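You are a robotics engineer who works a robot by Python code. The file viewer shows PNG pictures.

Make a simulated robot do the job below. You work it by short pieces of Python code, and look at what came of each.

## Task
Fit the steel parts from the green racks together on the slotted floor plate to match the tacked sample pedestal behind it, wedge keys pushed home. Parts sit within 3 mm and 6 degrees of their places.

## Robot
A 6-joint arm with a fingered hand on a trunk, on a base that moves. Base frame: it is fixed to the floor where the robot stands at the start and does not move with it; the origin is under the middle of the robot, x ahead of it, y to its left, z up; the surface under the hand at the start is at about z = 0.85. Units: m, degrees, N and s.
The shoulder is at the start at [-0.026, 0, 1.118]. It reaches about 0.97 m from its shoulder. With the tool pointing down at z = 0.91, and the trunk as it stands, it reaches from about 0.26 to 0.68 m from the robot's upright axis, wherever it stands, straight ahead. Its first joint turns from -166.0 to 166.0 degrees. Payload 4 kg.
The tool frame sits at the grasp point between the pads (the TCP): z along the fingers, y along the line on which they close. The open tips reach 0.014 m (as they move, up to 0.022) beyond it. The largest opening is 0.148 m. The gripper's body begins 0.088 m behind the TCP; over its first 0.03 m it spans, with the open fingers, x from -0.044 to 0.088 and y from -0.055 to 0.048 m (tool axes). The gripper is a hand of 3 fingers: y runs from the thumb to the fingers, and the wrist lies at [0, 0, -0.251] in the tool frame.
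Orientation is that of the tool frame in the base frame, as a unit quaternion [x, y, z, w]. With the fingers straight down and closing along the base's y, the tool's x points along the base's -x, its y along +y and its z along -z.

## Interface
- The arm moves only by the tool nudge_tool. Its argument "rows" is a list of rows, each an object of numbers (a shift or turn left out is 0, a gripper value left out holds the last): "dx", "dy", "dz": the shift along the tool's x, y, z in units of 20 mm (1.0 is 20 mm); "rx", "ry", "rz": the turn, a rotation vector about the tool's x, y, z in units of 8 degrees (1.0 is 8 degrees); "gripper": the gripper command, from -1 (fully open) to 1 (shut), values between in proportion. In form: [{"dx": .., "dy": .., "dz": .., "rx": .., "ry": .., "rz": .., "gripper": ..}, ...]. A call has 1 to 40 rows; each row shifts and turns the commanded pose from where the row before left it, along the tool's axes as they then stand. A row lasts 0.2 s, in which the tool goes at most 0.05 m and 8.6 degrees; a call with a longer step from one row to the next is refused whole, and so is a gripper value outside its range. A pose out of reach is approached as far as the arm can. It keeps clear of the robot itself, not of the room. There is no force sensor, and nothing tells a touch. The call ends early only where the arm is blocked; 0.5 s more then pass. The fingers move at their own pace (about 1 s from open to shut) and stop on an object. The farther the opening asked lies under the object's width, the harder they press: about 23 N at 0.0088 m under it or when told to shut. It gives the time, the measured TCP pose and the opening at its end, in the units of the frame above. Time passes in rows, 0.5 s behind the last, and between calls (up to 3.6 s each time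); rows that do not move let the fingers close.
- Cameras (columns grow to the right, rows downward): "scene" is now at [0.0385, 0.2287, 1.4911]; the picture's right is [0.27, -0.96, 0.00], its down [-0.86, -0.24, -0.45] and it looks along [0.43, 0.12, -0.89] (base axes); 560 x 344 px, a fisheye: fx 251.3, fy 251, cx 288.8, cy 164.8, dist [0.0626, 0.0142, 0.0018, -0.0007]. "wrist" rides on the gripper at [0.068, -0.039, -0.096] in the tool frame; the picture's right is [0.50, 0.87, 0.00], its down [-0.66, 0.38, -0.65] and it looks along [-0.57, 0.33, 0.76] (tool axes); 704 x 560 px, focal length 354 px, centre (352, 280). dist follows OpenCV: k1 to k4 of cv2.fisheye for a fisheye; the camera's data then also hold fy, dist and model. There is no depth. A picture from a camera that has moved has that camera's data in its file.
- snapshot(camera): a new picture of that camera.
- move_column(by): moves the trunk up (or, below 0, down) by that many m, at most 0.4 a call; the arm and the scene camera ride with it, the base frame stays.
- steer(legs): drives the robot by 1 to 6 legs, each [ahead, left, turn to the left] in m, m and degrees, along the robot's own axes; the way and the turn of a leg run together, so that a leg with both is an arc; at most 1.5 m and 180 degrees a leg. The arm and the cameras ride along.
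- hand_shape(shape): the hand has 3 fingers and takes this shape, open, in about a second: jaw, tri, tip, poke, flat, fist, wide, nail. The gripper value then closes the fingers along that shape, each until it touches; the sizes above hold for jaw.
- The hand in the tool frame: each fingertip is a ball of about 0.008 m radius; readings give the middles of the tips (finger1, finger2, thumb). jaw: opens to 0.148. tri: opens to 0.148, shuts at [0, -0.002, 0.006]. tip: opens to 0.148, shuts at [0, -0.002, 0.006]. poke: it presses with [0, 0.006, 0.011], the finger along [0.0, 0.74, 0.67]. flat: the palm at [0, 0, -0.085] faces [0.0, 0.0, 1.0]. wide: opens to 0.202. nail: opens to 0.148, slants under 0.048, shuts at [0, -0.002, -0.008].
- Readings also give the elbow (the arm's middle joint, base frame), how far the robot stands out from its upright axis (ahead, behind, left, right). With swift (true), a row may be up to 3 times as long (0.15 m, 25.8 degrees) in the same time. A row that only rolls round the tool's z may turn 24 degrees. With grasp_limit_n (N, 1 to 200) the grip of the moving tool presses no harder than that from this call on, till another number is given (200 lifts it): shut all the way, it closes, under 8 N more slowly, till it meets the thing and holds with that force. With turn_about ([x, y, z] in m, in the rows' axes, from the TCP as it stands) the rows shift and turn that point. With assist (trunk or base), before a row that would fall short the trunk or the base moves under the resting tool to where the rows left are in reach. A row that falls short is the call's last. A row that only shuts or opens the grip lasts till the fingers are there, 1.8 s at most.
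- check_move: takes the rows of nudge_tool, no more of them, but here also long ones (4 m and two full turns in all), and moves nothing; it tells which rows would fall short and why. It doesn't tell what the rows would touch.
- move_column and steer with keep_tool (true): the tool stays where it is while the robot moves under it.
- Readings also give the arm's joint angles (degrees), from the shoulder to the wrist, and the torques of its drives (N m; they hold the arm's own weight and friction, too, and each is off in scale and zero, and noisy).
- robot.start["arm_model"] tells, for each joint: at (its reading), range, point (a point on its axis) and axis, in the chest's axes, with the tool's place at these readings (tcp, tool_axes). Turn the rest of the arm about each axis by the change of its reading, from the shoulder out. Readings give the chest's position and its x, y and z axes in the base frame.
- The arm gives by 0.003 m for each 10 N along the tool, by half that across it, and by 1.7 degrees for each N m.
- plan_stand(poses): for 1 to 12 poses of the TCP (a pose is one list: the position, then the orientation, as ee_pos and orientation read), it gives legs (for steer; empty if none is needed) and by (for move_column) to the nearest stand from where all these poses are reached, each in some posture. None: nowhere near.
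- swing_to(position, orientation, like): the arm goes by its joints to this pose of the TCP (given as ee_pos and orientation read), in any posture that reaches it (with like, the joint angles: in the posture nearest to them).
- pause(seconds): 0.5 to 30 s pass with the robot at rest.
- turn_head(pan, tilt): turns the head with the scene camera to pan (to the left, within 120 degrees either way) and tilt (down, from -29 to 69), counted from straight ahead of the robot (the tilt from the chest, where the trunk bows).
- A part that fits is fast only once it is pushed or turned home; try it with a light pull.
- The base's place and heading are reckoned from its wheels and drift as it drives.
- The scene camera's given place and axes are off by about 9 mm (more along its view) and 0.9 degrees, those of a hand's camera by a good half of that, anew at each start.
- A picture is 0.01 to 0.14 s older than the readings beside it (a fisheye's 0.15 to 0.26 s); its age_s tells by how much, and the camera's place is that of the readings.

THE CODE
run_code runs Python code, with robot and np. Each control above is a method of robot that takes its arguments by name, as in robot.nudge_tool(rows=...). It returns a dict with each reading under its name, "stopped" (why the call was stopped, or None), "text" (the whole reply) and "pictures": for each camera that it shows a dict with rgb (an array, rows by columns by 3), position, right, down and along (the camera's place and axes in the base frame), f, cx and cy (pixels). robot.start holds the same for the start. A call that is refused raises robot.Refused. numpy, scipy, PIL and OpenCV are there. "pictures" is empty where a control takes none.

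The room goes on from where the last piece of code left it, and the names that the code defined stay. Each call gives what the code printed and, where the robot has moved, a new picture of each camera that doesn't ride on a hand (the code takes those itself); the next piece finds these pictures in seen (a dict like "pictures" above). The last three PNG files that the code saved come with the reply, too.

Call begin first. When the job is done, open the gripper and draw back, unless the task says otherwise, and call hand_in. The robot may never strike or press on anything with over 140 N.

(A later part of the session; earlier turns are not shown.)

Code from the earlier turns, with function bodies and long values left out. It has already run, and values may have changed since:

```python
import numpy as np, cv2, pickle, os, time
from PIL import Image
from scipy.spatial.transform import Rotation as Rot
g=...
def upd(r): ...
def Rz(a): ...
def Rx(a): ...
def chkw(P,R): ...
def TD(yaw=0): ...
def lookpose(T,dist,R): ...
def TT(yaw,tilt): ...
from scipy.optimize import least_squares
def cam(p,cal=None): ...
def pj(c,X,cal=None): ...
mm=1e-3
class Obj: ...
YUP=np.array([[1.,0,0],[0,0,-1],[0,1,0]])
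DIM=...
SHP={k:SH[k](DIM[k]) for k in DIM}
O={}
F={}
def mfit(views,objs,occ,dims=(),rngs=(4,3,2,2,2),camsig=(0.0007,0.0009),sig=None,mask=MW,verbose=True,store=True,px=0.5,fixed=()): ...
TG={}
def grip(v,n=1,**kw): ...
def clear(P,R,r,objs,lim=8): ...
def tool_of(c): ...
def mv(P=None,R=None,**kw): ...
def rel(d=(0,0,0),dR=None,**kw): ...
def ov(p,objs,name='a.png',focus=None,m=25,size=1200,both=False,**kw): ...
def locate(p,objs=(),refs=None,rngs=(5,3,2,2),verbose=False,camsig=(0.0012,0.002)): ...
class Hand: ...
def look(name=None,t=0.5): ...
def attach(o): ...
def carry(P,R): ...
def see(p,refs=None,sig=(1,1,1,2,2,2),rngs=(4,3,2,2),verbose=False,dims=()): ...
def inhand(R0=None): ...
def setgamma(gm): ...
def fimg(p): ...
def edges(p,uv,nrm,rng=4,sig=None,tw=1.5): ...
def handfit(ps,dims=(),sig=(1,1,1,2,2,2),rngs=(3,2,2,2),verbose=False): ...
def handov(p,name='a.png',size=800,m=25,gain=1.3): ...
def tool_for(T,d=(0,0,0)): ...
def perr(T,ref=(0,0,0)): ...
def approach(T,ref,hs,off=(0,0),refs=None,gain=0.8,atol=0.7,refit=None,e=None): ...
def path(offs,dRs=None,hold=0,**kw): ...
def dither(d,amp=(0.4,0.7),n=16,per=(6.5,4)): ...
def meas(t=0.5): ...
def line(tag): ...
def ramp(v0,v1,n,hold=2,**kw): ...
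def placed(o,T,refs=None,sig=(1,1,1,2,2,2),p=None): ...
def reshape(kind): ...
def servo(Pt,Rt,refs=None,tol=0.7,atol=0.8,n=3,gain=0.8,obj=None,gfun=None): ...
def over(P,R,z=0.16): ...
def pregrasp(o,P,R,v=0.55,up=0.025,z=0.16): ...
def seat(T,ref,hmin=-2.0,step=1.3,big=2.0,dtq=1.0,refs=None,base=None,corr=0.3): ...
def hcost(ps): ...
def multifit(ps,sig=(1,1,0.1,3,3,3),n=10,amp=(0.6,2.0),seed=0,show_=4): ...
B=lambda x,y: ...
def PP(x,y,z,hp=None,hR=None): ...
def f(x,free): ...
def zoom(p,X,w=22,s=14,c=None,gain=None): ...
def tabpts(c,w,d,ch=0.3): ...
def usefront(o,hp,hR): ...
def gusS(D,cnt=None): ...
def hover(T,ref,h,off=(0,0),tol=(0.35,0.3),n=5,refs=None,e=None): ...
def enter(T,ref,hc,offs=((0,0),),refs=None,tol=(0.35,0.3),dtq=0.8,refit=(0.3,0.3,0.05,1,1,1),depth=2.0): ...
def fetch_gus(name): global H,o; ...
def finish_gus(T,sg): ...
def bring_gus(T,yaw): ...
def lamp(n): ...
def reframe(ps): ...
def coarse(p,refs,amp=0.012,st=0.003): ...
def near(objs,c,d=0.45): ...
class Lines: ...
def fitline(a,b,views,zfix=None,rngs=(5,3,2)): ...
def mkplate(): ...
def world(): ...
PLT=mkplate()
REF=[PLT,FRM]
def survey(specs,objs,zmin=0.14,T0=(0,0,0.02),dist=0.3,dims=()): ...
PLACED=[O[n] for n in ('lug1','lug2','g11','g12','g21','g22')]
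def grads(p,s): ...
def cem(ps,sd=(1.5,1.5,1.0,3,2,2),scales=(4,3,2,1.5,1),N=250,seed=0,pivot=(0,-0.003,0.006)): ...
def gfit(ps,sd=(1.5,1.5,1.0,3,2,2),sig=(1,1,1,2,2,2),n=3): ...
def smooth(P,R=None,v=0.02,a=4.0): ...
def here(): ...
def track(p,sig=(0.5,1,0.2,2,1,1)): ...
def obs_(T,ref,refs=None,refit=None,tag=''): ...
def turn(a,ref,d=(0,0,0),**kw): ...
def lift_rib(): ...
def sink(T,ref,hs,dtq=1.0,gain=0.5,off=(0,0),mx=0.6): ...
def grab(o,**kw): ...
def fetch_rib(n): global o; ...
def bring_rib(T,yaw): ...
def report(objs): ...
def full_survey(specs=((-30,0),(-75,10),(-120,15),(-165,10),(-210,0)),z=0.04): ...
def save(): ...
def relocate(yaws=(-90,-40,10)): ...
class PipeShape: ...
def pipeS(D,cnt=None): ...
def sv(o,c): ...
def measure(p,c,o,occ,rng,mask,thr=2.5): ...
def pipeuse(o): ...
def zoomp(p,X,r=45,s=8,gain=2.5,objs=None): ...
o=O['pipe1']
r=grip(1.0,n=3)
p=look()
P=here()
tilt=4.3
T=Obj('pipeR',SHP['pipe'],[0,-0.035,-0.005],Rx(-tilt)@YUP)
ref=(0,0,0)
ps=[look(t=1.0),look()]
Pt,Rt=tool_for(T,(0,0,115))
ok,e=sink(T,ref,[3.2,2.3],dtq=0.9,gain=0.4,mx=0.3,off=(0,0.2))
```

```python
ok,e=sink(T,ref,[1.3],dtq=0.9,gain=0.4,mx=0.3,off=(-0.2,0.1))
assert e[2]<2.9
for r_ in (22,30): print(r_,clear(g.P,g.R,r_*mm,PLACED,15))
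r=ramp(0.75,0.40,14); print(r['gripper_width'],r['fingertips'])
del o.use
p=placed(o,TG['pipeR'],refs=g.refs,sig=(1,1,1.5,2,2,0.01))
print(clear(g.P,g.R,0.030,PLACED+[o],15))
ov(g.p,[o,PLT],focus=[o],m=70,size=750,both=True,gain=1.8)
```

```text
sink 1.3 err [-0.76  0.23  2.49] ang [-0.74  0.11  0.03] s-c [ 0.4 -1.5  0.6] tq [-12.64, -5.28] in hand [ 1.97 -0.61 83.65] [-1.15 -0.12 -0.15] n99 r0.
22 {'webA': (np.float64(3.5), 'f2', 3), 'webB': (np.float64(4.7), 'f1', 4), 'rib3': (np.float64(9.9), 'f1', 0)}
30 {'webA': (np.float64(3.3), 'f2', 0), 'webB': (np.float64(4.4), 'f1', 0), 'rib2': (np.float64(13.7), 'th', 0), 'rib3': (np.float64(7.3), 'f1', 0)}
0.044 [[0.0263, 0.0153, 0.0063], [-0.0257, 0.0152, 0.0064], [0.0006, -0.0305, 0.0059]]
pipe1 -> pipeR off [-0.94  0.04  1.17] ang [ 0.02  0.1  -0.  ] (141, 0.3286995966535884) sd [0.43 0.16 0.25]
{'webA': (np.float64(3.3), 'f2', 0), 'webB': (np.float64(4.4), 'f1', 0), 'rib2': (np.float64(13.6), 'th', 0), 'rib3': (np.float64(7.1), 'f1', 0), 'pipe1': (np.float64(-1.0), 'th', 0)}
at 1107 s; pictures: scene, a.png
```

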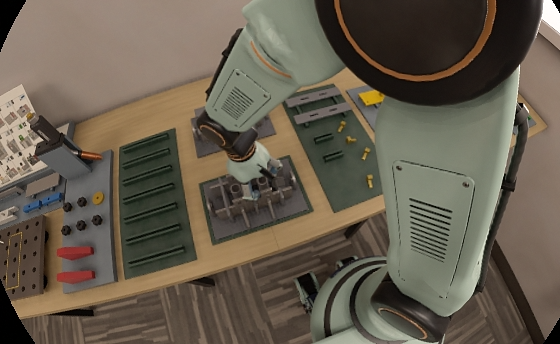

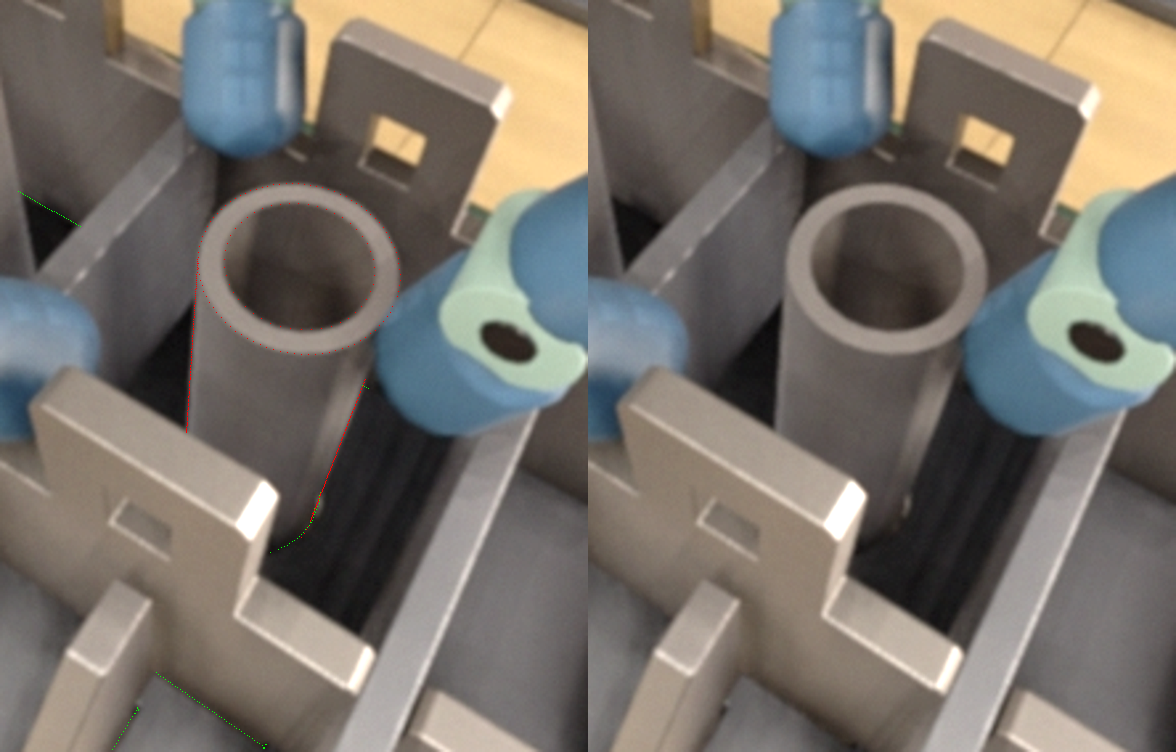

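```python
r=ramp(0.40,0.32,4); rel([0,-0.001,0.001],step=0.001); rel([0,0,0.03],step=0.005); rel([0,0,0.06],step=0.02)
PLACED.append(o); g.refs=REF+PLACED; save()
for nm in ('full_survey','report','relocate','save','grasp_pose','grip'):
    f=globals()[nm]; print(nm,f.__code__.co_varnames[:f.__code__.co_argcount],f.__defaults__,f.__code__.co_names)
```

```text
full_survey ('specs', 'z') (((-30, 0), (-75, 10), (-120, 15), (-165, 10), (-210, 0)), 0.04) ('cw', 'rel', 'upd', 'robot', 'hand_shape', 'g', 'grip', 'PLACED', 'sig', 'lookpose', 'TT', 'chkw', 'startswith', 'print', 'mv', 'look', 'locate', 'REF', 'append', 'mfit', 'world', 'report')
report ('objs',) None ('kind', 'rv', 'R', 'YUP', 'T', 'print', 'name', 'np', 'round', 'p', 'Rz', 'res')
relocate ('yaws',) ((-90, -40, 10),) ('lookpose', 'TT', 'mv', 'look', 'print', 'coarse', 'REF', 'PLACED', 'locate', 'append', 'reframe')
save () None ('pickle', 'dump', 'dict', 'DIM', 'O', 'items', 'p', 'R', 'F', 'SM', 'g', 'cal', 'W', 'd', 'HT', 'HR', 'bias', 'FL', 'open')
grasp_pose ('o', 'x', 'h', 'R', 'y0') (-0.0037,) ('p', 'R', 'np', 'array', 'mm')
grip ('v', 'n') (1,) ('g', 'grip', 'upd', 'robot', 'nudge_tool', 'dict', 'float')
at 1112 s; pictures: scene
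```

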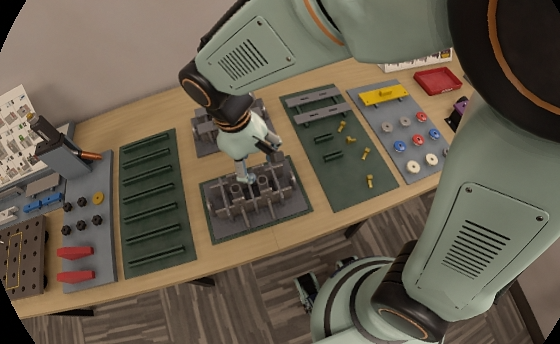

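```python
r_=full_survey()
print(type(r_))
```

```text
lug1   [  0.3 116.5   0.3] [ 0.6  0.  -1.5] 524 0.29
lug2   [   0.4 -116.2   -0.1] [-0.2  0.3 -0.2] 478 0.25
g11    [55.8 35.2  0.1] [0.  0.  0.2] 363 0.26
g12    [ 56.  -35.8   0. ] [-0.6 -0.5  1.9] 420 0.28
g21    [-56.   35.3  -0.4] [-0.1 -0.4 -0.2] 370 0.14
g22    [-55.4 -34.9  -0.9] [ 0.2 -0.7  0. ] 405 0.17
webA   [34.9  0.3  0.1] [ 0.  -0.1  0.1] 1170 0.29
webB   [-34.9   0.3   0.1] [-0.   0.   0.1] 1206 0.31
rib1   [ 0.2 69.5  0. ] [-0.7 -0.3 -0.1] 488 0.22
rib2   [  0.2 -69.6  -0.4] [-0.1 -0.2  0.2] 466 0.32
rib3   [ 0.2  1.6 -0. ] [ 1.4 -0.1  0. ] 566 0.32
pipe2  [-0.4 35.  -4.7] [0.  0.2 0. ] 698 0.21
pipe1  [ -1.  -34.2  -4.8] [ 0.4  0.5 -0. ] 696 0.24
<class 'list'>
at 1126 s; pictures: scene
```

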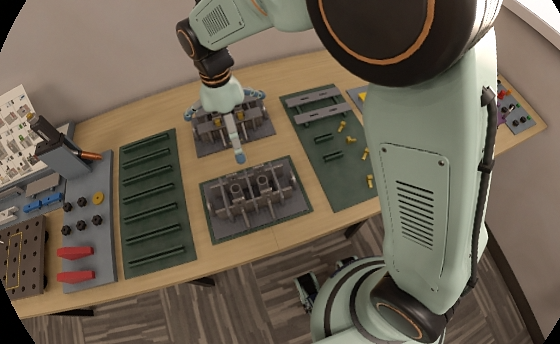

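```python
save()
rel([0,0,max(0,0.19-here()[2])])
mv([0.02,-0.15,0.2],TD(-90),astep=8)
vs=[]; mov=[O[k] for k in ('cap1','cap2','key1','key2','key3','key4')]
for c0,yaw,tilt,d in (((0.04,-0.33,0.0),-90,12,0.25),((0.04,-0.33,0.0),-30,12,0.25),((0.04,-0.33,0.0),30,12,0.25),((0.22,-0.30,0.01),20,10,0.24),((0.22,-0.30,0.01),-40,10,0.24),((0.22,-0.30,0.01),-100,10,0.24),((0.10,-0.33,0.0),-150,10,0.24)):
    R=TT(yaw,tilt); P,R=lookpose(c0,d,R)
    t=chkw(P,R)
    if not t.startswith('every'): print(yaw,t[:200]); continue
    assert P[2]>0.08,P
    P[2]=max(P[2],0.125)
    mv(P,R,astep=8); p=look(t=0.8); locate(p,[],near(world(),cam(p))); vs.append(p); print(yaw,np.round(P*1000),np.round((cam(p)[0]-cam(p,g.cal)[0])*1000,1))
for q in mov: q.sig=(1,1,0.3,0.2,0.2,2)
fx=[q for q in world() if q not in mov]
mfit(vs,mov,world(),dims=[('cap','L'),('cap','W'),('cap','sl'),('cap','sw'),('cap','t')]+[('key',k) for k in DIM['key']],fixed=fx,camsig=(0.0012,0.002))
g.rackviews=vs
ov(vs[4],mov,'a.png',focus=mov[:2],size=1300)
```

```text
-90 [  10. -273.  125.] [-0.7 -0.1 -0.3]
-30 [ -24. -328.  125.] [-0.  -0.3 -0.3]
30 [   6. -385.  125.] [ 0.9  0.5 -1.2]
20 [ 178. -347.  125.] [ 1.3  1.  -1.5]
-40 [ 158. -287.  125.] [ 0.7  1.4 -0.6]
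-100 [ 200. -240.  125.] [ 0.1  0.4 -0.5]
-150 [ 133. -276.  125.] [ 0.9  0.2 -1.5]
n 8480 med 0.25
cap1 [ 200.1 -300.3   11.8] rot [ 0.1 -0.1  0. ] sd [0.07 0.06 0.1 ] [0.05 0.12 0.03] 1468 0.14
cap2 [ 280.3 -300.5   11.6] rot [ 0.1  0.1 -0. ] sd [0.12 0.07 0.13] [0.07 0.12 0.05] 1079 0.12
key1 [ -71.2 -324.    -2.7] rot [0.1 0.1 0.1] sd [0.1  0.11 0.17] [0.17 0.17 0.21] 410 0.23
key2 [  14.1 -360.1   -2.7] rot [ 0.  -0.1 -0. ] sd [0.09 0.11 0.15] [0.18 0.18 0.27] 395 0.27
key3 [  74.2 -334.9   -2.5] rot [-0.1 -0.1 -0. ] sd [0.07 0.09 0.13] [0.16 0.17 0.17] 676 0.32
key4 [ 133.4 -336.8   -2.3] rot [ 0.1 -0.1  0. ] sd [0.08 0.09 0.13] [0.17 0.17 0.18] 719 0.33
cap.L=100.19(0.06) cap.W=18.20(0.02) cap.sl=28.55(0.12) cap.sw=6.05(0.06) cap.t=5.41(0.05) key.hl=10.71(0.05) key.hw=13.52(0.06) key.hh=21.17(0.12) key.bl=21.70(0.07) key.bw=8.09(0.05) key.b0=9.88(0.17) key.b1=6.28(0.14)
at 1148 s; pictures: scene, a.png
```

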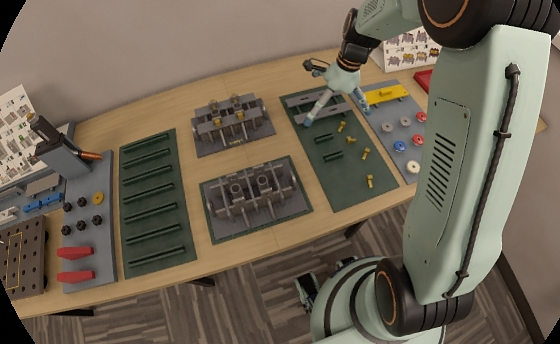

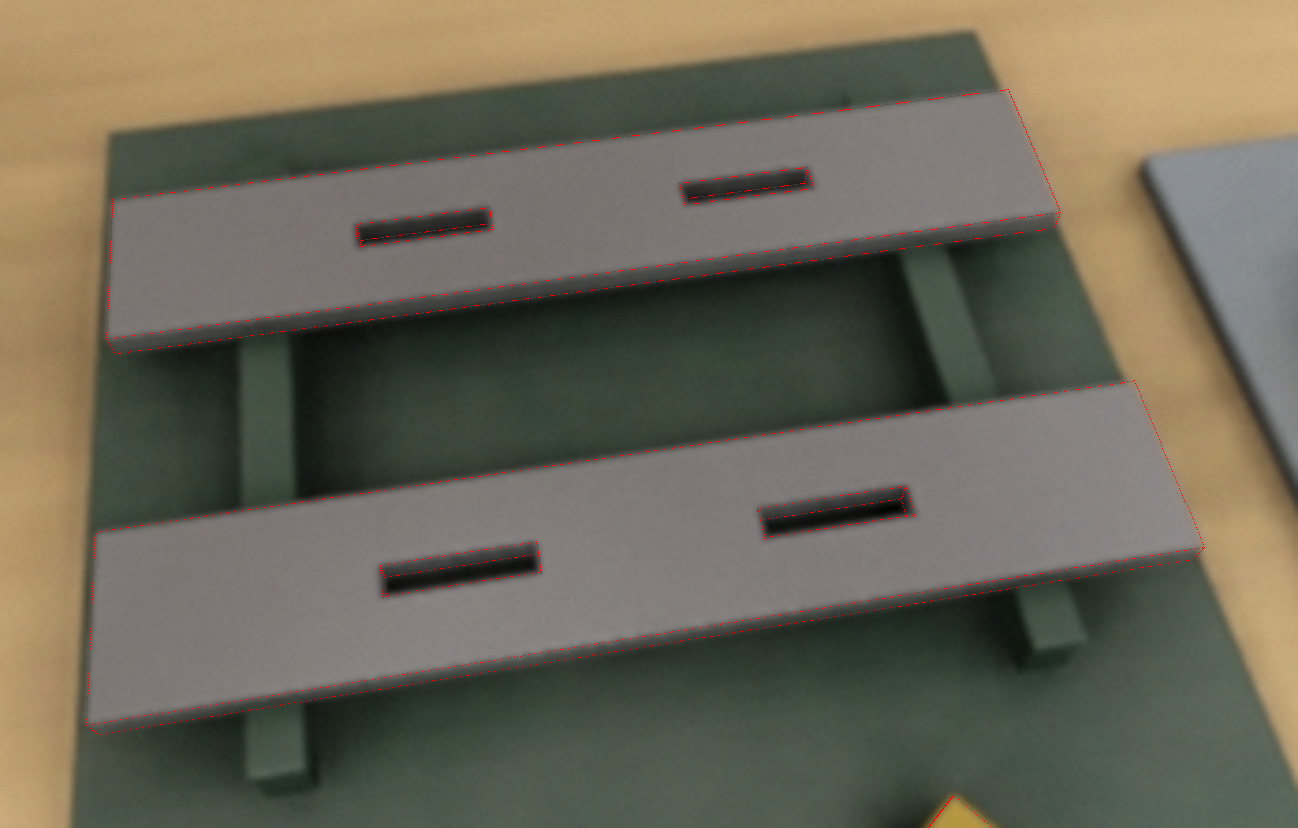

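```python
for nm in ('cap1','cap2'): O[nm].p[2]+=(DIM['cap']['t']-5.7)*mm
DIM['cap'].update(t=5.7,sw=6.2); reshape('cap'); reshape('key'); save()
o=O['cap1']; R=TD(-90)
def cap_grasp(o,R,xo=9.5,yo=-9.0,dz=2.2):
    return o.p+np.array([0,0,(dz+6)*mm])-R@np.array([xo,yo,0])*mm
P=cap_grasp(o,R); print(P)
for h in (2,4):
  for r_ in (30,36,40):
    print(h,r_,clear(P-o.p+np.array([0.035,0.0003,0.060+h*mm]),R,r_*mm,PLACED,6))
mv([P[0],P[1],0.14],R,astep=8)
upd(robot.hand_shape(shape='jaw'))
p=pregrasp(o,P,R,v=0.02,up=0.022,z=0.12)
print(g.last['fingertips'], np.round((o.p-g.P)@g.R*1000,1))
ov(p,[o,O['cap2']],focus=[o],m=30,size=1100)
```

```text
[ 0.2091 -0.3098  0.0197]
2 30 {'rib3': (np.float64(-0.3), 'th', 0), 'pipe1': (np.float64(3.2), 'th', 7)}
2 36 {'rib3': (np.float64(-0.3), 'th', 0), 'pipe1': (np.float64(3.5), 'th', 5)}
2 40 {'rib3': (np.float64(-0.3), 'th', 0), 'pipe1': (np.float64(3.8), 'th', 3)}
4 30 {'rib3': (np.float64(1.1), 'th', 0), 'pipe1': (np.float64(3.3), 'th', 7)}
4 36 {'rib3': (np.float64(1.1), 'th', 0), 'pipe1': (np.float64(3.6), 'th', 5)}
4 40 {'rib3': (np.float64(1.1), 'th', 0), 'pipe1': (np.float64(3.8), 'th', 3)}
clear {'cap1': (np.float64(4.9), 'f1', 0)}
 servo 0 [-0.9 -0.2  0.5] [0.03 0.2  0.02] cam shift [ 0.8  1.9 -1. ]
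 servo 1 [ 0.1 -0.6 -0.5] [0.   0.2  0.02] cam shift [ 0.4  1.5 -1.5]
 servo 0 [-0.5 -0.3 -1.6] [-0.05  0.2  -0.06] cam shift [ 1.3  0.1 -1.5]
 servo 1 [-0.5 -0.4 -0.1] [-0.03  0.18 -0.05] cam shift [-0.3  1.5 -1.1]
[[0.0379, 0.021, 0.006], [-0.0379, 0.0219, 0.0067], [-0.0004, -0.0446, 0.0063]] [ 9.2 -9.5  8.3]
at 1159 s; pictures: scene, a.png
```

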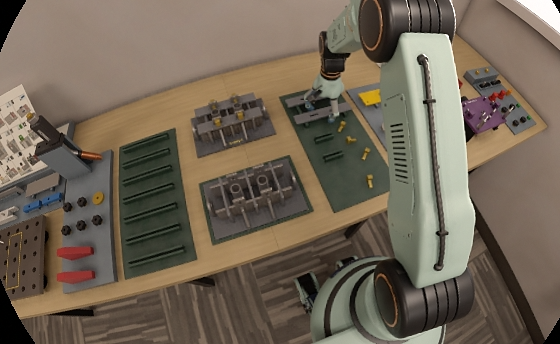

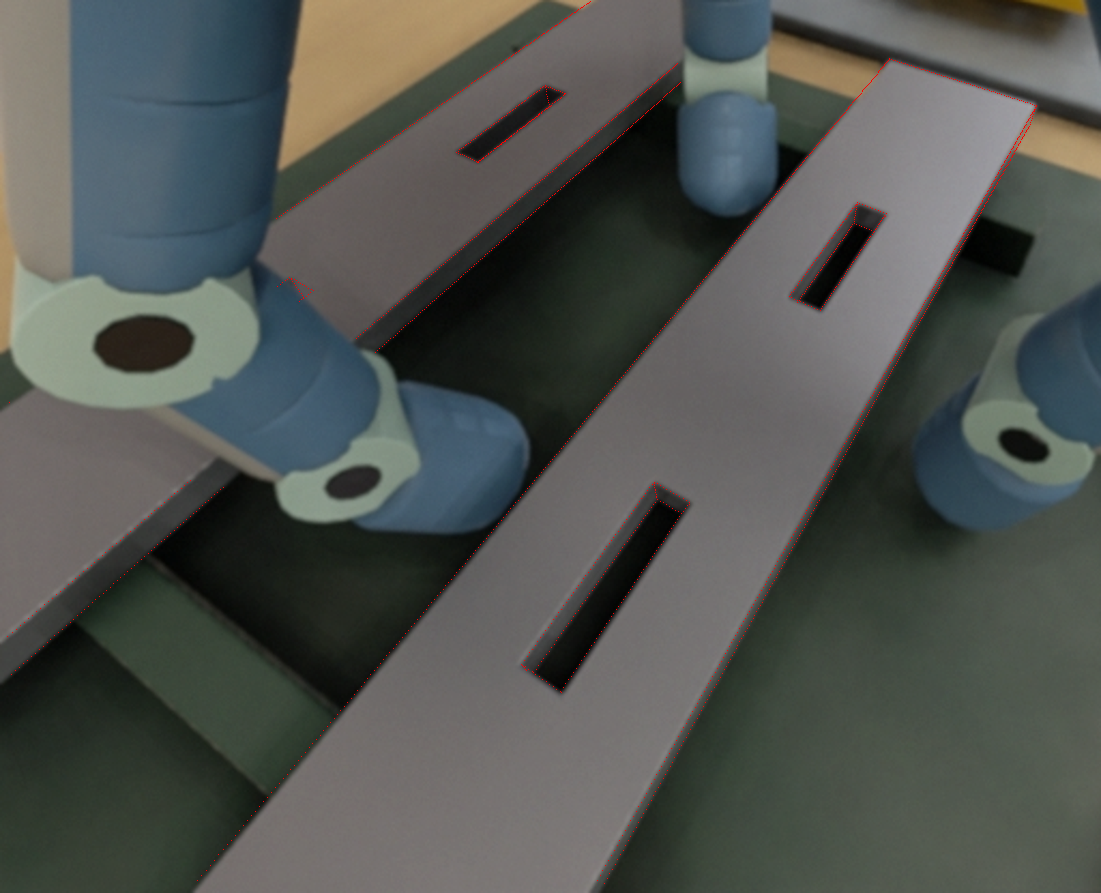

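```python
g.hR0=g.R.T@o.R; attach(o); g.hpre=g.hp.copy()
r=ramp(0.02,0.30,10); print(r['gripper_width'],r['fingertips'])
r=ramp(0.30,0.42,4); print(r['gripper_width'],r['fingertips'])
p=look(); gfit([p],n=1,sd=(1,2,1,2,1.5,1.5)); print(np.round(g.hpre*1000,2))
a=handov(p,None,size=700,m=20)
Image.fromarray(a).save('a.png')
```

```text
0.0501 [[0.0271, 0.0159, 0.0054], [-0.027, 0.0166, 0.0059], [0.0006, -0.0336, 0.006]]
0.0459 [[0.0209, 0.0143, 0.0041], [-0.0208, 0.0144, 0.0037], [-0.0004, -0.0334, 0.0052]]
127.8 in hand [ 8.79 -9.69  9.21] [ 0.25 -0.37 -0.01] n153 r0.21 sd [0.15 0.08 0.2 ]
[ 9.15 -9.52  8.26]
at 1165 s; pictures: scene, a.png
```

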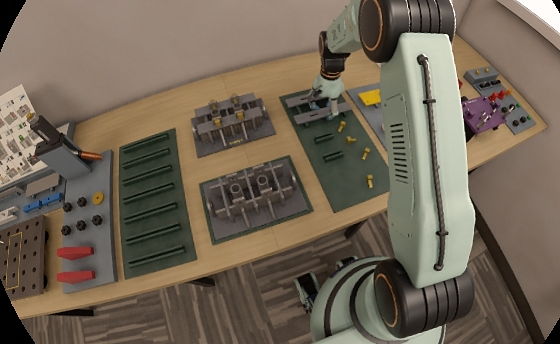

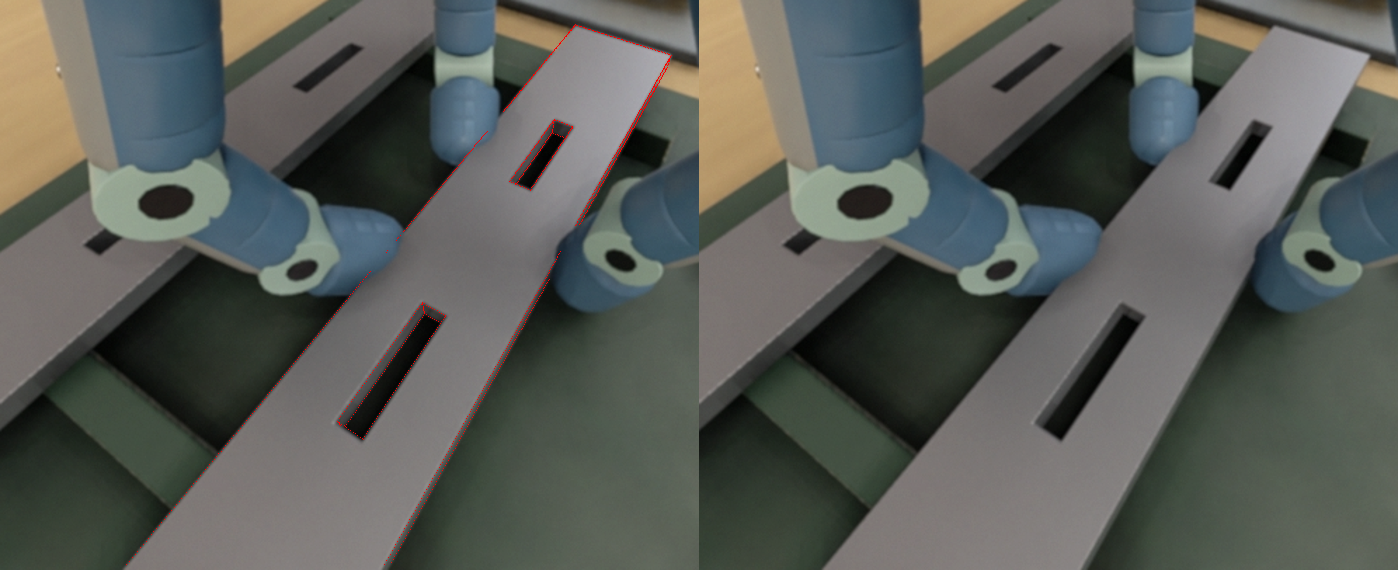

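```python
r=ramp(0.42,0.15,6); rel([0,0,-0.0023],step=0.001)
p=look(); g.held=None; locate(p,[],[q for q in near(world(),cam(p)) if q is not o]); o.sig=(1,1,0.05,0.05,0.05,1); p['keep']=True; p['sig']=(1e-6,1e-6)
o.p=O['cap1'].p.copy(); mfit([p],[o],near(world(),cam(p)),verbose=True); g.hR0=g.R.T@o.R; attach(o); g.hpre=g.hp.copy(); print(np.round(g.hpre*1000,2))
r=ramp(0.15,0.30,6); print(r['gripper_width'],r['fingertips'])
r=ramp(0.30,0.45,5); print(r['gripper_width'],r['fingertips'])
r=grip(1.0,n=3); print(r['gripper_width'],r['fingertips'])
p=look(); gfit([p],n=1,sd=(1,2,1,2,1.5,1.5)); a=handov(p,None,size=700,m=20)
rel([0,0,0.006],step=0.002)
p=look(); gfit([p],n=1,sd=(1,2,1,2,1.5,1.5)); b=handov(p,None,size=700,m=20); print(g.last['fingertips'],g.last['joint torques'])
Image.fromarray(np.vstack([a[:,:1390],b[:,:1390]])).save('a.png')
```

```text
n 166 med 0.27
cap1 [ 199.5 -300.5   11.4] rot [-0.   0.   0.1] sd [0.03 0.09 0.05] [0.04 0.05 0.04] 166 0.27

[ 9.07 -9.88  6.44]
0.0516 [[0.0296, 0.0166, 0.0064], [-0.0297, 0.0171, 0.0061], [0.0007, -0.0347, 0.0062]]
0.0439 [[0.0199, 0.014, 0.0043], [-0.0201, 0.0137, 0.0036], [-0.0002, -0.0325, 0.0064]]
0.0062 [[0.0038, 0.0021, 0.0025], [-0.008, 0.0019, 0.0025], [0.0005, -0.0064, 0.0035]]
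7.8 in hand [  9.55 -15.93   7.32] [-0.82 -0.46  0.88] n16 r0.81 sd [0.23 0.37 0.86]
6.3 in hand [ 10.04 -15.96   7.44] [ 0.25 -0.92  0.44] n13 r1.02 sd [1.   0.37 0.87]
[[0.0033, 0.0026, 0.002], [-0.0086, 0.002, 0.0038], [0.0, -0.0051, 0.0036]] [0.53, -22.43, 1.23, -7.33, 0.16, 0.1, 0.1]
at 1176 s; pictures: scene, a.png
```

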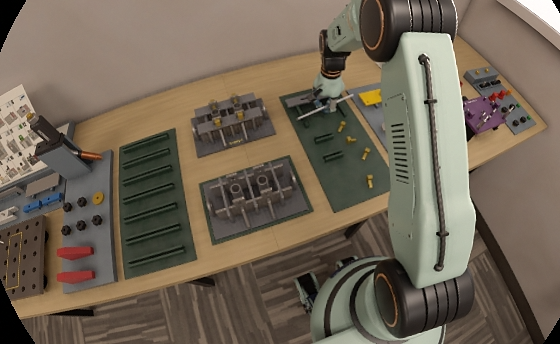

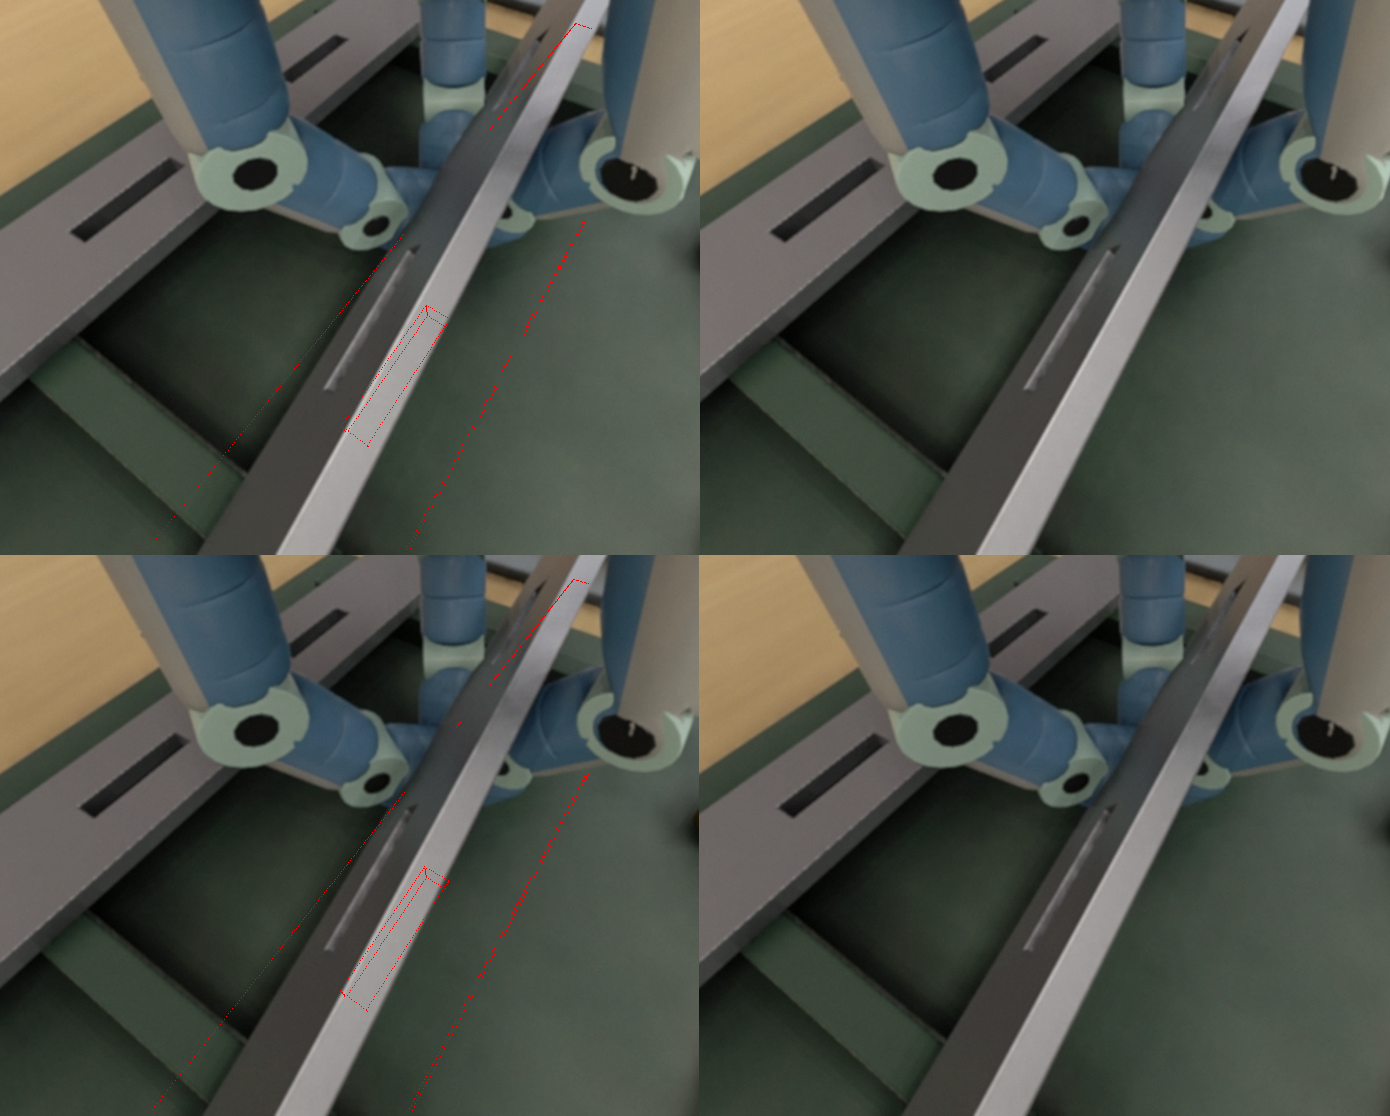

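```python
p=g.p; res=[]
class NoHand: pass
for ang in (45,52,59,66):
  for yl,zl in ((0,2),(3,2),(0,-2),(3,6),(-3,-2)):
    # low edge (underside corner) at (yl,zl); near edge raised
    Rr=Rx(ang)@g.hR0
    # local +z or -z points to the fingers
    s=np.sign((g.hR0@[0,0,1.])[1]); low=np.array([0,0.00285,s*0.0182])
    g.hR=Rr; g.hp=np.array([9,yl,zl])*mm-Rr@low
    try:
        cem([p],sd=(1.5,2,2,4,2,2),N=120,scales=(5,3,2,1.2),pivot=(0.009,-0.01,-0.012)); handfit([p],sig=(2,2,2,4,3,3),rngs=(4,3,2,2))
        res.append((hcost([p])[0],g.hp.copy(),g.hR.copy(),inhand()))
    except Exception as ex: print(ex)
res.sort(key=lambda r:-r[0])
for r in res[:6]: print(round(r[0],1),r[3])
g.hp,g.hR=res[0][1],res[0][2]
handov(p,'a.png',size=800,m=20)
```

```text
131.0 in hand [  9.03 -17.05 -11.31] [73.48 -8.43 -0.33] n138 r0.05 sd [1.94 0.29 0.79]
39.4 in hand [  7.68 -13.52  -8.07] [48.66 -0.62 -7.32] n55 r0.26 sd [1.34 0.52 1.19]
22.8 in hand [  7.86 -15.15 -16.16] [68.74 -1.68 -2.3 ] n54 r0.80 sd [1.98 0.47 1.21]
22.6 in hand [  8.61 -12.6   -8.76] [68.86 -0.47 -3.32] n53 r0.72 sd [2.   0.52 1.34]
22.1 in hand [  8.54 -13.51 -11.21] [69.21 -2.3  -1.43] n56 r0.82 sd [2.   0.53 1.36]
22.0 in hand [  9.61 -14.52 -14.89] [68.34 -1.34 -2.22] n48 r0.70 sd [1.99 0.48 1.23]
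at 1176 s; pictures: a.png
```

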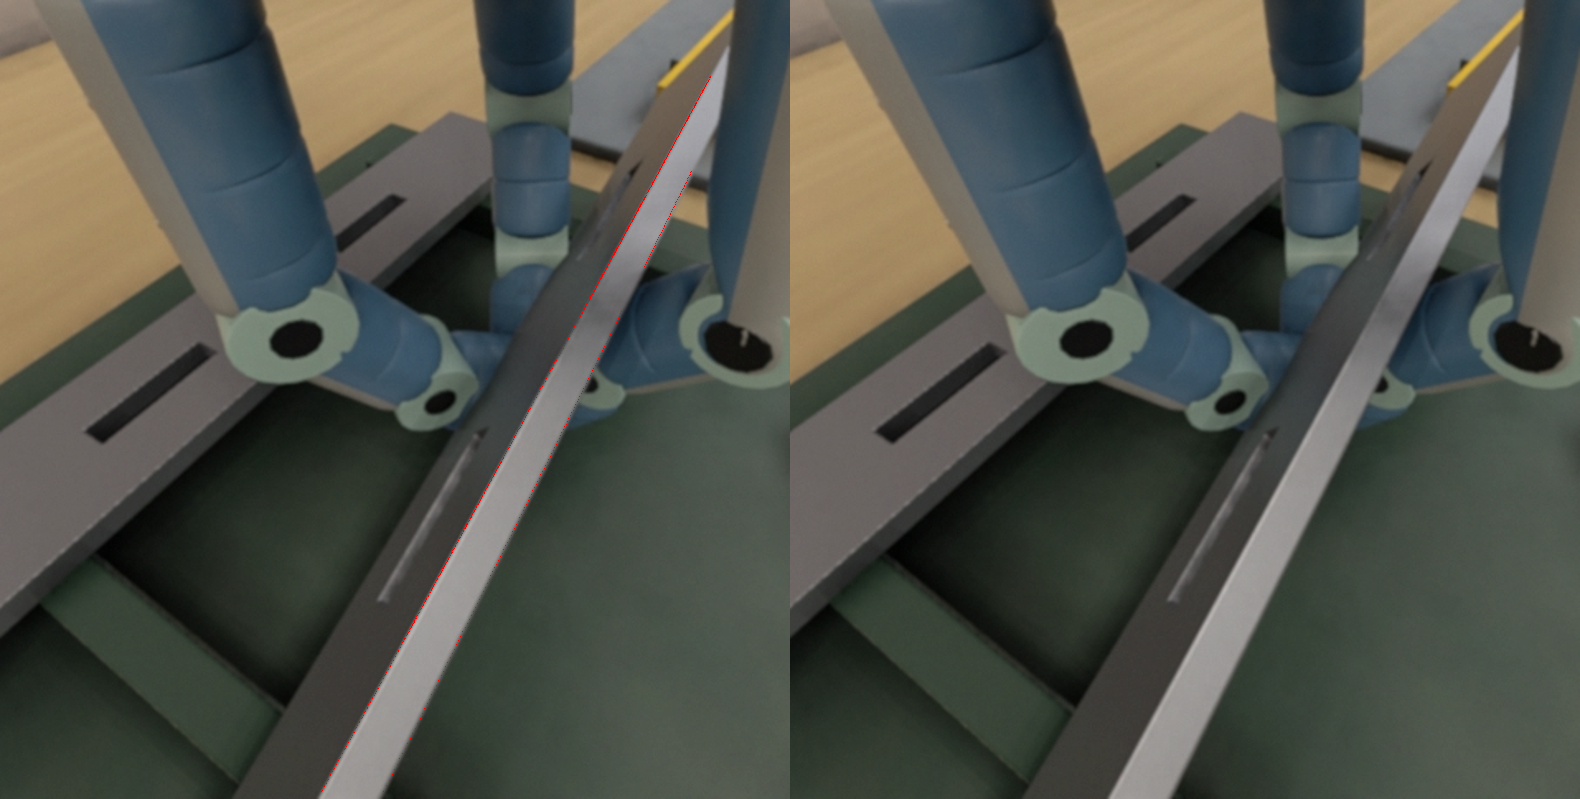

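```python
from PIL import ImageDraw
im=Image.fromarray(np.clip(p['rgb']*1.6,0,255).astype(np.uint8)).crop((200,0,600,420)).resize((1200,1260),Image.BICUBIC); d=ImageDraw.Draw(im)
for x in range(200,600,20):
    d.text(((x-200+0.5)*3,2),str(x),fill=(255,255,0))
    for y in range(0,420,20): d.ellipse([(x-200+0.5)*3-1,(y+0.5)*3-1,(x-200+0.5)*3+1,(y+0.5)*3+1],fill=(255,0,0))
for y in range(0,420,20): d.text((2,(y+0.5)*3),str(y),fill=(255,255,0))
im.save('a.png')
```

```text
at 1176 s; pictures: a.png
```

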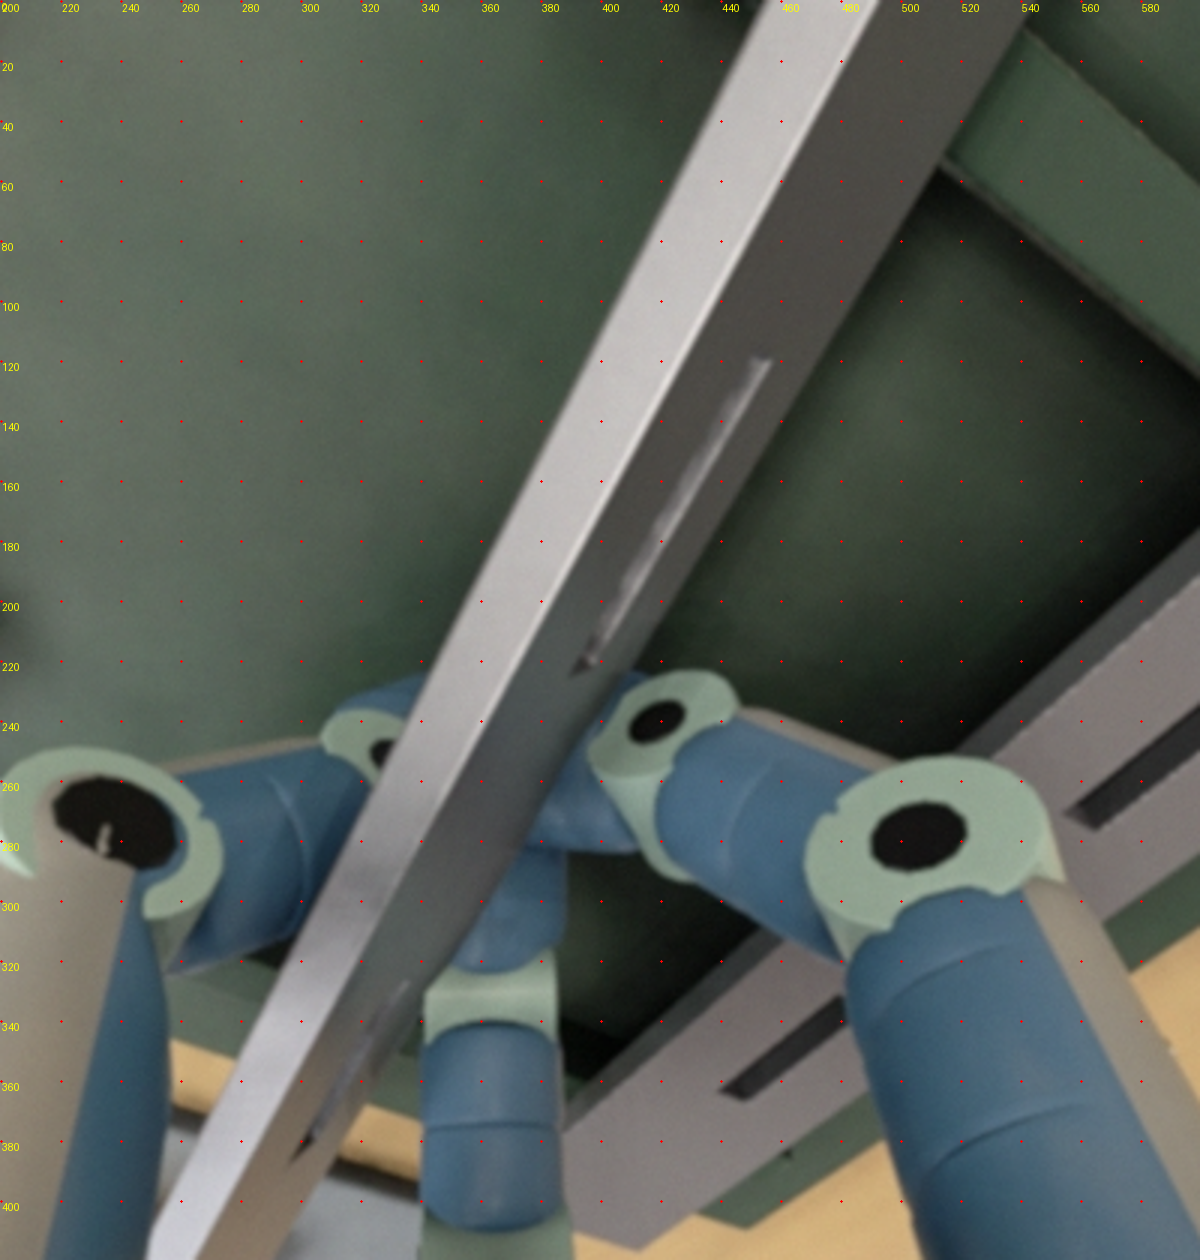

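```python
cv=lambda L:np.array([(200+x/3-0.5,y/3-0.5) for x,y in L])
ct=(g.HT,g.HR); s=np.sign((g.hR0@[0,0,1.])[1]); sx=np.sign((g.hR0@[1.,0,0])[0]); W=0.0182; t_=0.0057
lines=[((0,-s*W),cv([(757,0),(432,655),(155,1215)])),((t_,-s*W),cv([(880,0),(500,690),(200,1255)])),((t_,s*W),cv([(1025,25),(660,620),(280,1255)]))]
pts=np.array([[sx*49.3,5.7,-s*3.1],[sx*49.3,5.7,s*3.1],[sx*20.7,5.7,-s*3.1],[sx*20.7,5.7,s*3.1],[-sx*20.7,5.7,s*3.1],[-sx*49.3,5.7,-s*3.1]])*mm
uvs=cv([(750,358),(773,360),(568,678),(597,665),(408,982),(290,1165)])
def f(x):
    hp=x[:3]*mm; hR=Rot.from_rotvec(np.radians(x[3:])).as_matrix()@g.hR0; r=[(pj(ct,pts@hR.T+hp)-uvs).ravel()]
    for (y,z),q in lines:
        a,b=pj(ct,np.array([[-0.05,y,z],[0.05,y,z]])@hR.T+hp); n=np.array([b[1]-a[1],a[0]-b[0]]); n/=np.linalg.norm(n); r.append((q-a)@n)
    return np.concatenate(r)
sol=least_squares(f,[9,-14,-12,55,0,0]); print(sol.x.round(2),sol.fun.round(1))
g.hp=sol.x[:3]*mm; g.hR=Rot.from_rotvec(np.radians(sol.x[3:])).as_matrix()@g.hR0
handfit([p],sig=(1,1,1,2,2,2)); print(inhand())
locate(p,[],[q for q in near(world(),cam(p)) if q is not o]); carry(g.P,g.R); print('tool',np.round(g.P*1000,1))
for x_ in (-0.1,-0.069,0.069,0.1): print(x_,np.round((np.array([[x_,0,s*W],[x_,t_,s*W],[x_,0,-s*W]])@o.R.T+o.p)*1000,1).tolist())
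print(np.round((np.array([[0,0,s*W],[0,t_,s*W],[0,0,-s*W]])@g.hR.T+g.hp)*1000,1))
print([ (k,np.round(F[k].shape.L.reshape(-1,3).min(0)*1000,1),np.round(F[k].shape.L.reshape(-1,3).max(0)*1000,1)) for k in ('bear-1','bear1')])
handov(p,'a.png',size=700,m=20)
```

```text
[  7.61 -13.03 -17.74  55.88  -8.67  -1.04] [ 1.2 -1.3 -0.2  0.6 -0.4  0.4 -1.3  1.1  0.8 -0.7 -0.8  0.1 -1.2 -1.6 -1.7  2.1 -0.1  1.4  0.2 -0.7  1.1]
in hand [  7.54 -13.05 -17.87] [56.55 -8.97 -0.6 ] n128 r0.14 sd [0.13 0.14 0.35]
tool [ 209.4 -310.5   24.6]
-0.1 [[198.7, -205.2, 14.8], [203.4, -204.4, 18.0], [178.1, -203.0, 44.8]]
-0.069 [[201.1, -235.8, 18.7], [205.8, -235.1, 21.9], [180.6, -233.6, 48.7]]
0.069 [[211.9, -372.3, 36.1], [216.6, -371.5, 39.3], [191.3, -370.1, 66.1]]
0.1 [[214.3, -403.0, 40.0], [219.0, -402.2, 43.2], [193.7, -400.8, 70.0]]
[[  6.4  -2.8  -2.8]
 [  7.2   1.9  -6. ]
 [  8.7 -23.3 -32.9]]
[('bear-1', array([-75.,  -5.,   0.]), array([75. ,  5. , 13.5])), ('bear1', array([-75.,  -5.,   0.]), array([75. ,  5. , 13.5]))]
at 1176 s; pictures: a.png
```

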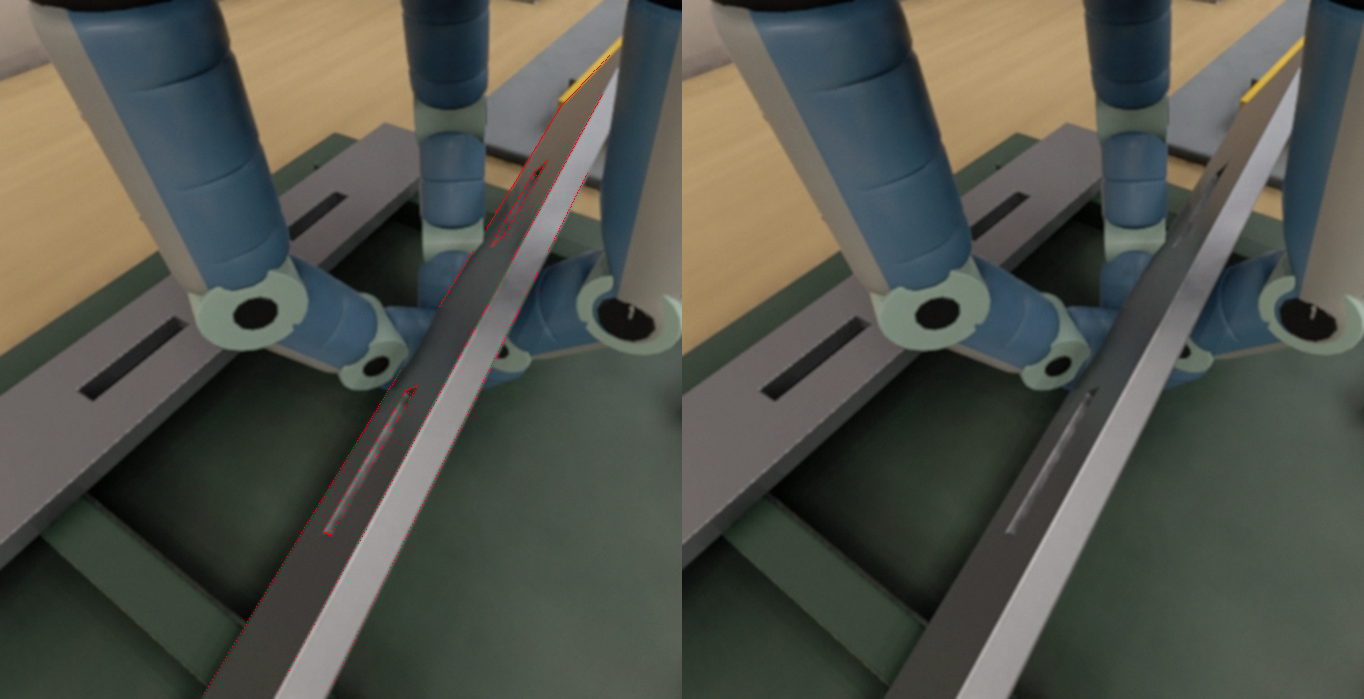

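```python
def capstate(tag='',sig=(1,2,2,6,3,3),rob=False):
    p=look(); carry(*tool_of(cam(p))); locate(p,[],[q for q in near(world(),cam(p)) if q is not o])
    if rob: gfit([p],n=2,sd=sig,sig=sig)
    else: handfit([p],sig=sig,rngs=(8,6,4,3,2,2))
    carry(g.P,g.R); print(tag,'tool',np.round(g.P*1000,1),inhand()[:-22],'tq',g.last['joint torques'][1],g.last['fingertips'])
    print('    low',np.round((np.array([[-0.069,0,s*W],[0.069,0,s*W]])@o.R.T+o.p)*1000,1).tolist(),'high',np.round((np.array([0,0,-s*W])@o.R.T+o.p)*1000,1))
    return p
rel([0.008,0,0],Rz(-3)@Rx(2),step=0.002,astep=0.7); p=capstate('shift')
for k in range(4):
    rel([0,0,-0.003],step=0.001); p=capstate('down%d'%k)
    if g.last['joint torques'][1]>-19.5: break
handov(p,'a.png',size=700,m=20)
```

```text
shift tool [ 217.1 -310.8   23.5] in hand [  7.42 -13.01 -17.79] [56.41 -9.15 -0.6 ] n127 r0. tq -23.13 [[0.0033, 0.0026, 0.002], [-0.0086, 0.002, 0.0038], [0.0, -0.0051, 0.0036]]
    low [[212.8, -235.8, 20.0], [216.4, -373.2, 32.9]] high [ 194.1 -302.2   56.4]
down0 tool [ 217.7 -309.8   20.3] in hand [  7.46 -13.06 -17.92] [56.4  -9.23 -0.57] n128 r0. tq -23.1 [[0.0033, 0.0026, 0.002], [-0.0086, 0.002, 0.0038], [0.0, -0.0051, 0.0036]]
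    low [[213.4, -234.8, 16.8], [217.0, -372.2, 30.0]] high [ 194.7 -301.1   53.4]
down1 tool [ 217.2 -309.6   17.3] in hand [  7.47 -13.12 -18.08] [56.38 -9.37 -0.45] n130 r0. tq -23.02 [[0.0033, 0.0026, 0.002], [-0.0086, 0.002, 0.0038], [0.0, -0.0051, 0.0036]]
    low [[212.9, -234.7, 13.8], [216.5, -371.9, 27.4]] high [ 194.2 -300.9   50.6]
down2 tool [ 217.5 -309.6   14.4] in hand [  7.42 -13.22 -18.65] [56.26 -7.79 -1.07] n127 r0. tq -22.76 [[0.0033, 0.0026, 0.002], [-0.0086, 0.002, 0.0038], [0.0, -0.0051, 0.0036]]
    low [[213.3, -234.2, 13.6], [216.5, -371.8, 23.0]] high [ 194.3 -301.4   48.2]
down3 tool [ 217.2 -309.    11.8] in hand [  7.48 -13.2  -19.06] [55.56 -6.06 -1.08] n126 r0. tq -22.87 [[0.0033, 0.0026, 0.002], [-0.0086, 0.002, 0.0038], [0.0003, -0.0051, 0.0023]]
    low [[214.2, -233.2, 13.2], [215.4, -371.0, 19.2]] high [ 193.8 -301.    45.9]
at 1184 s; pictures: scene, a.png
```

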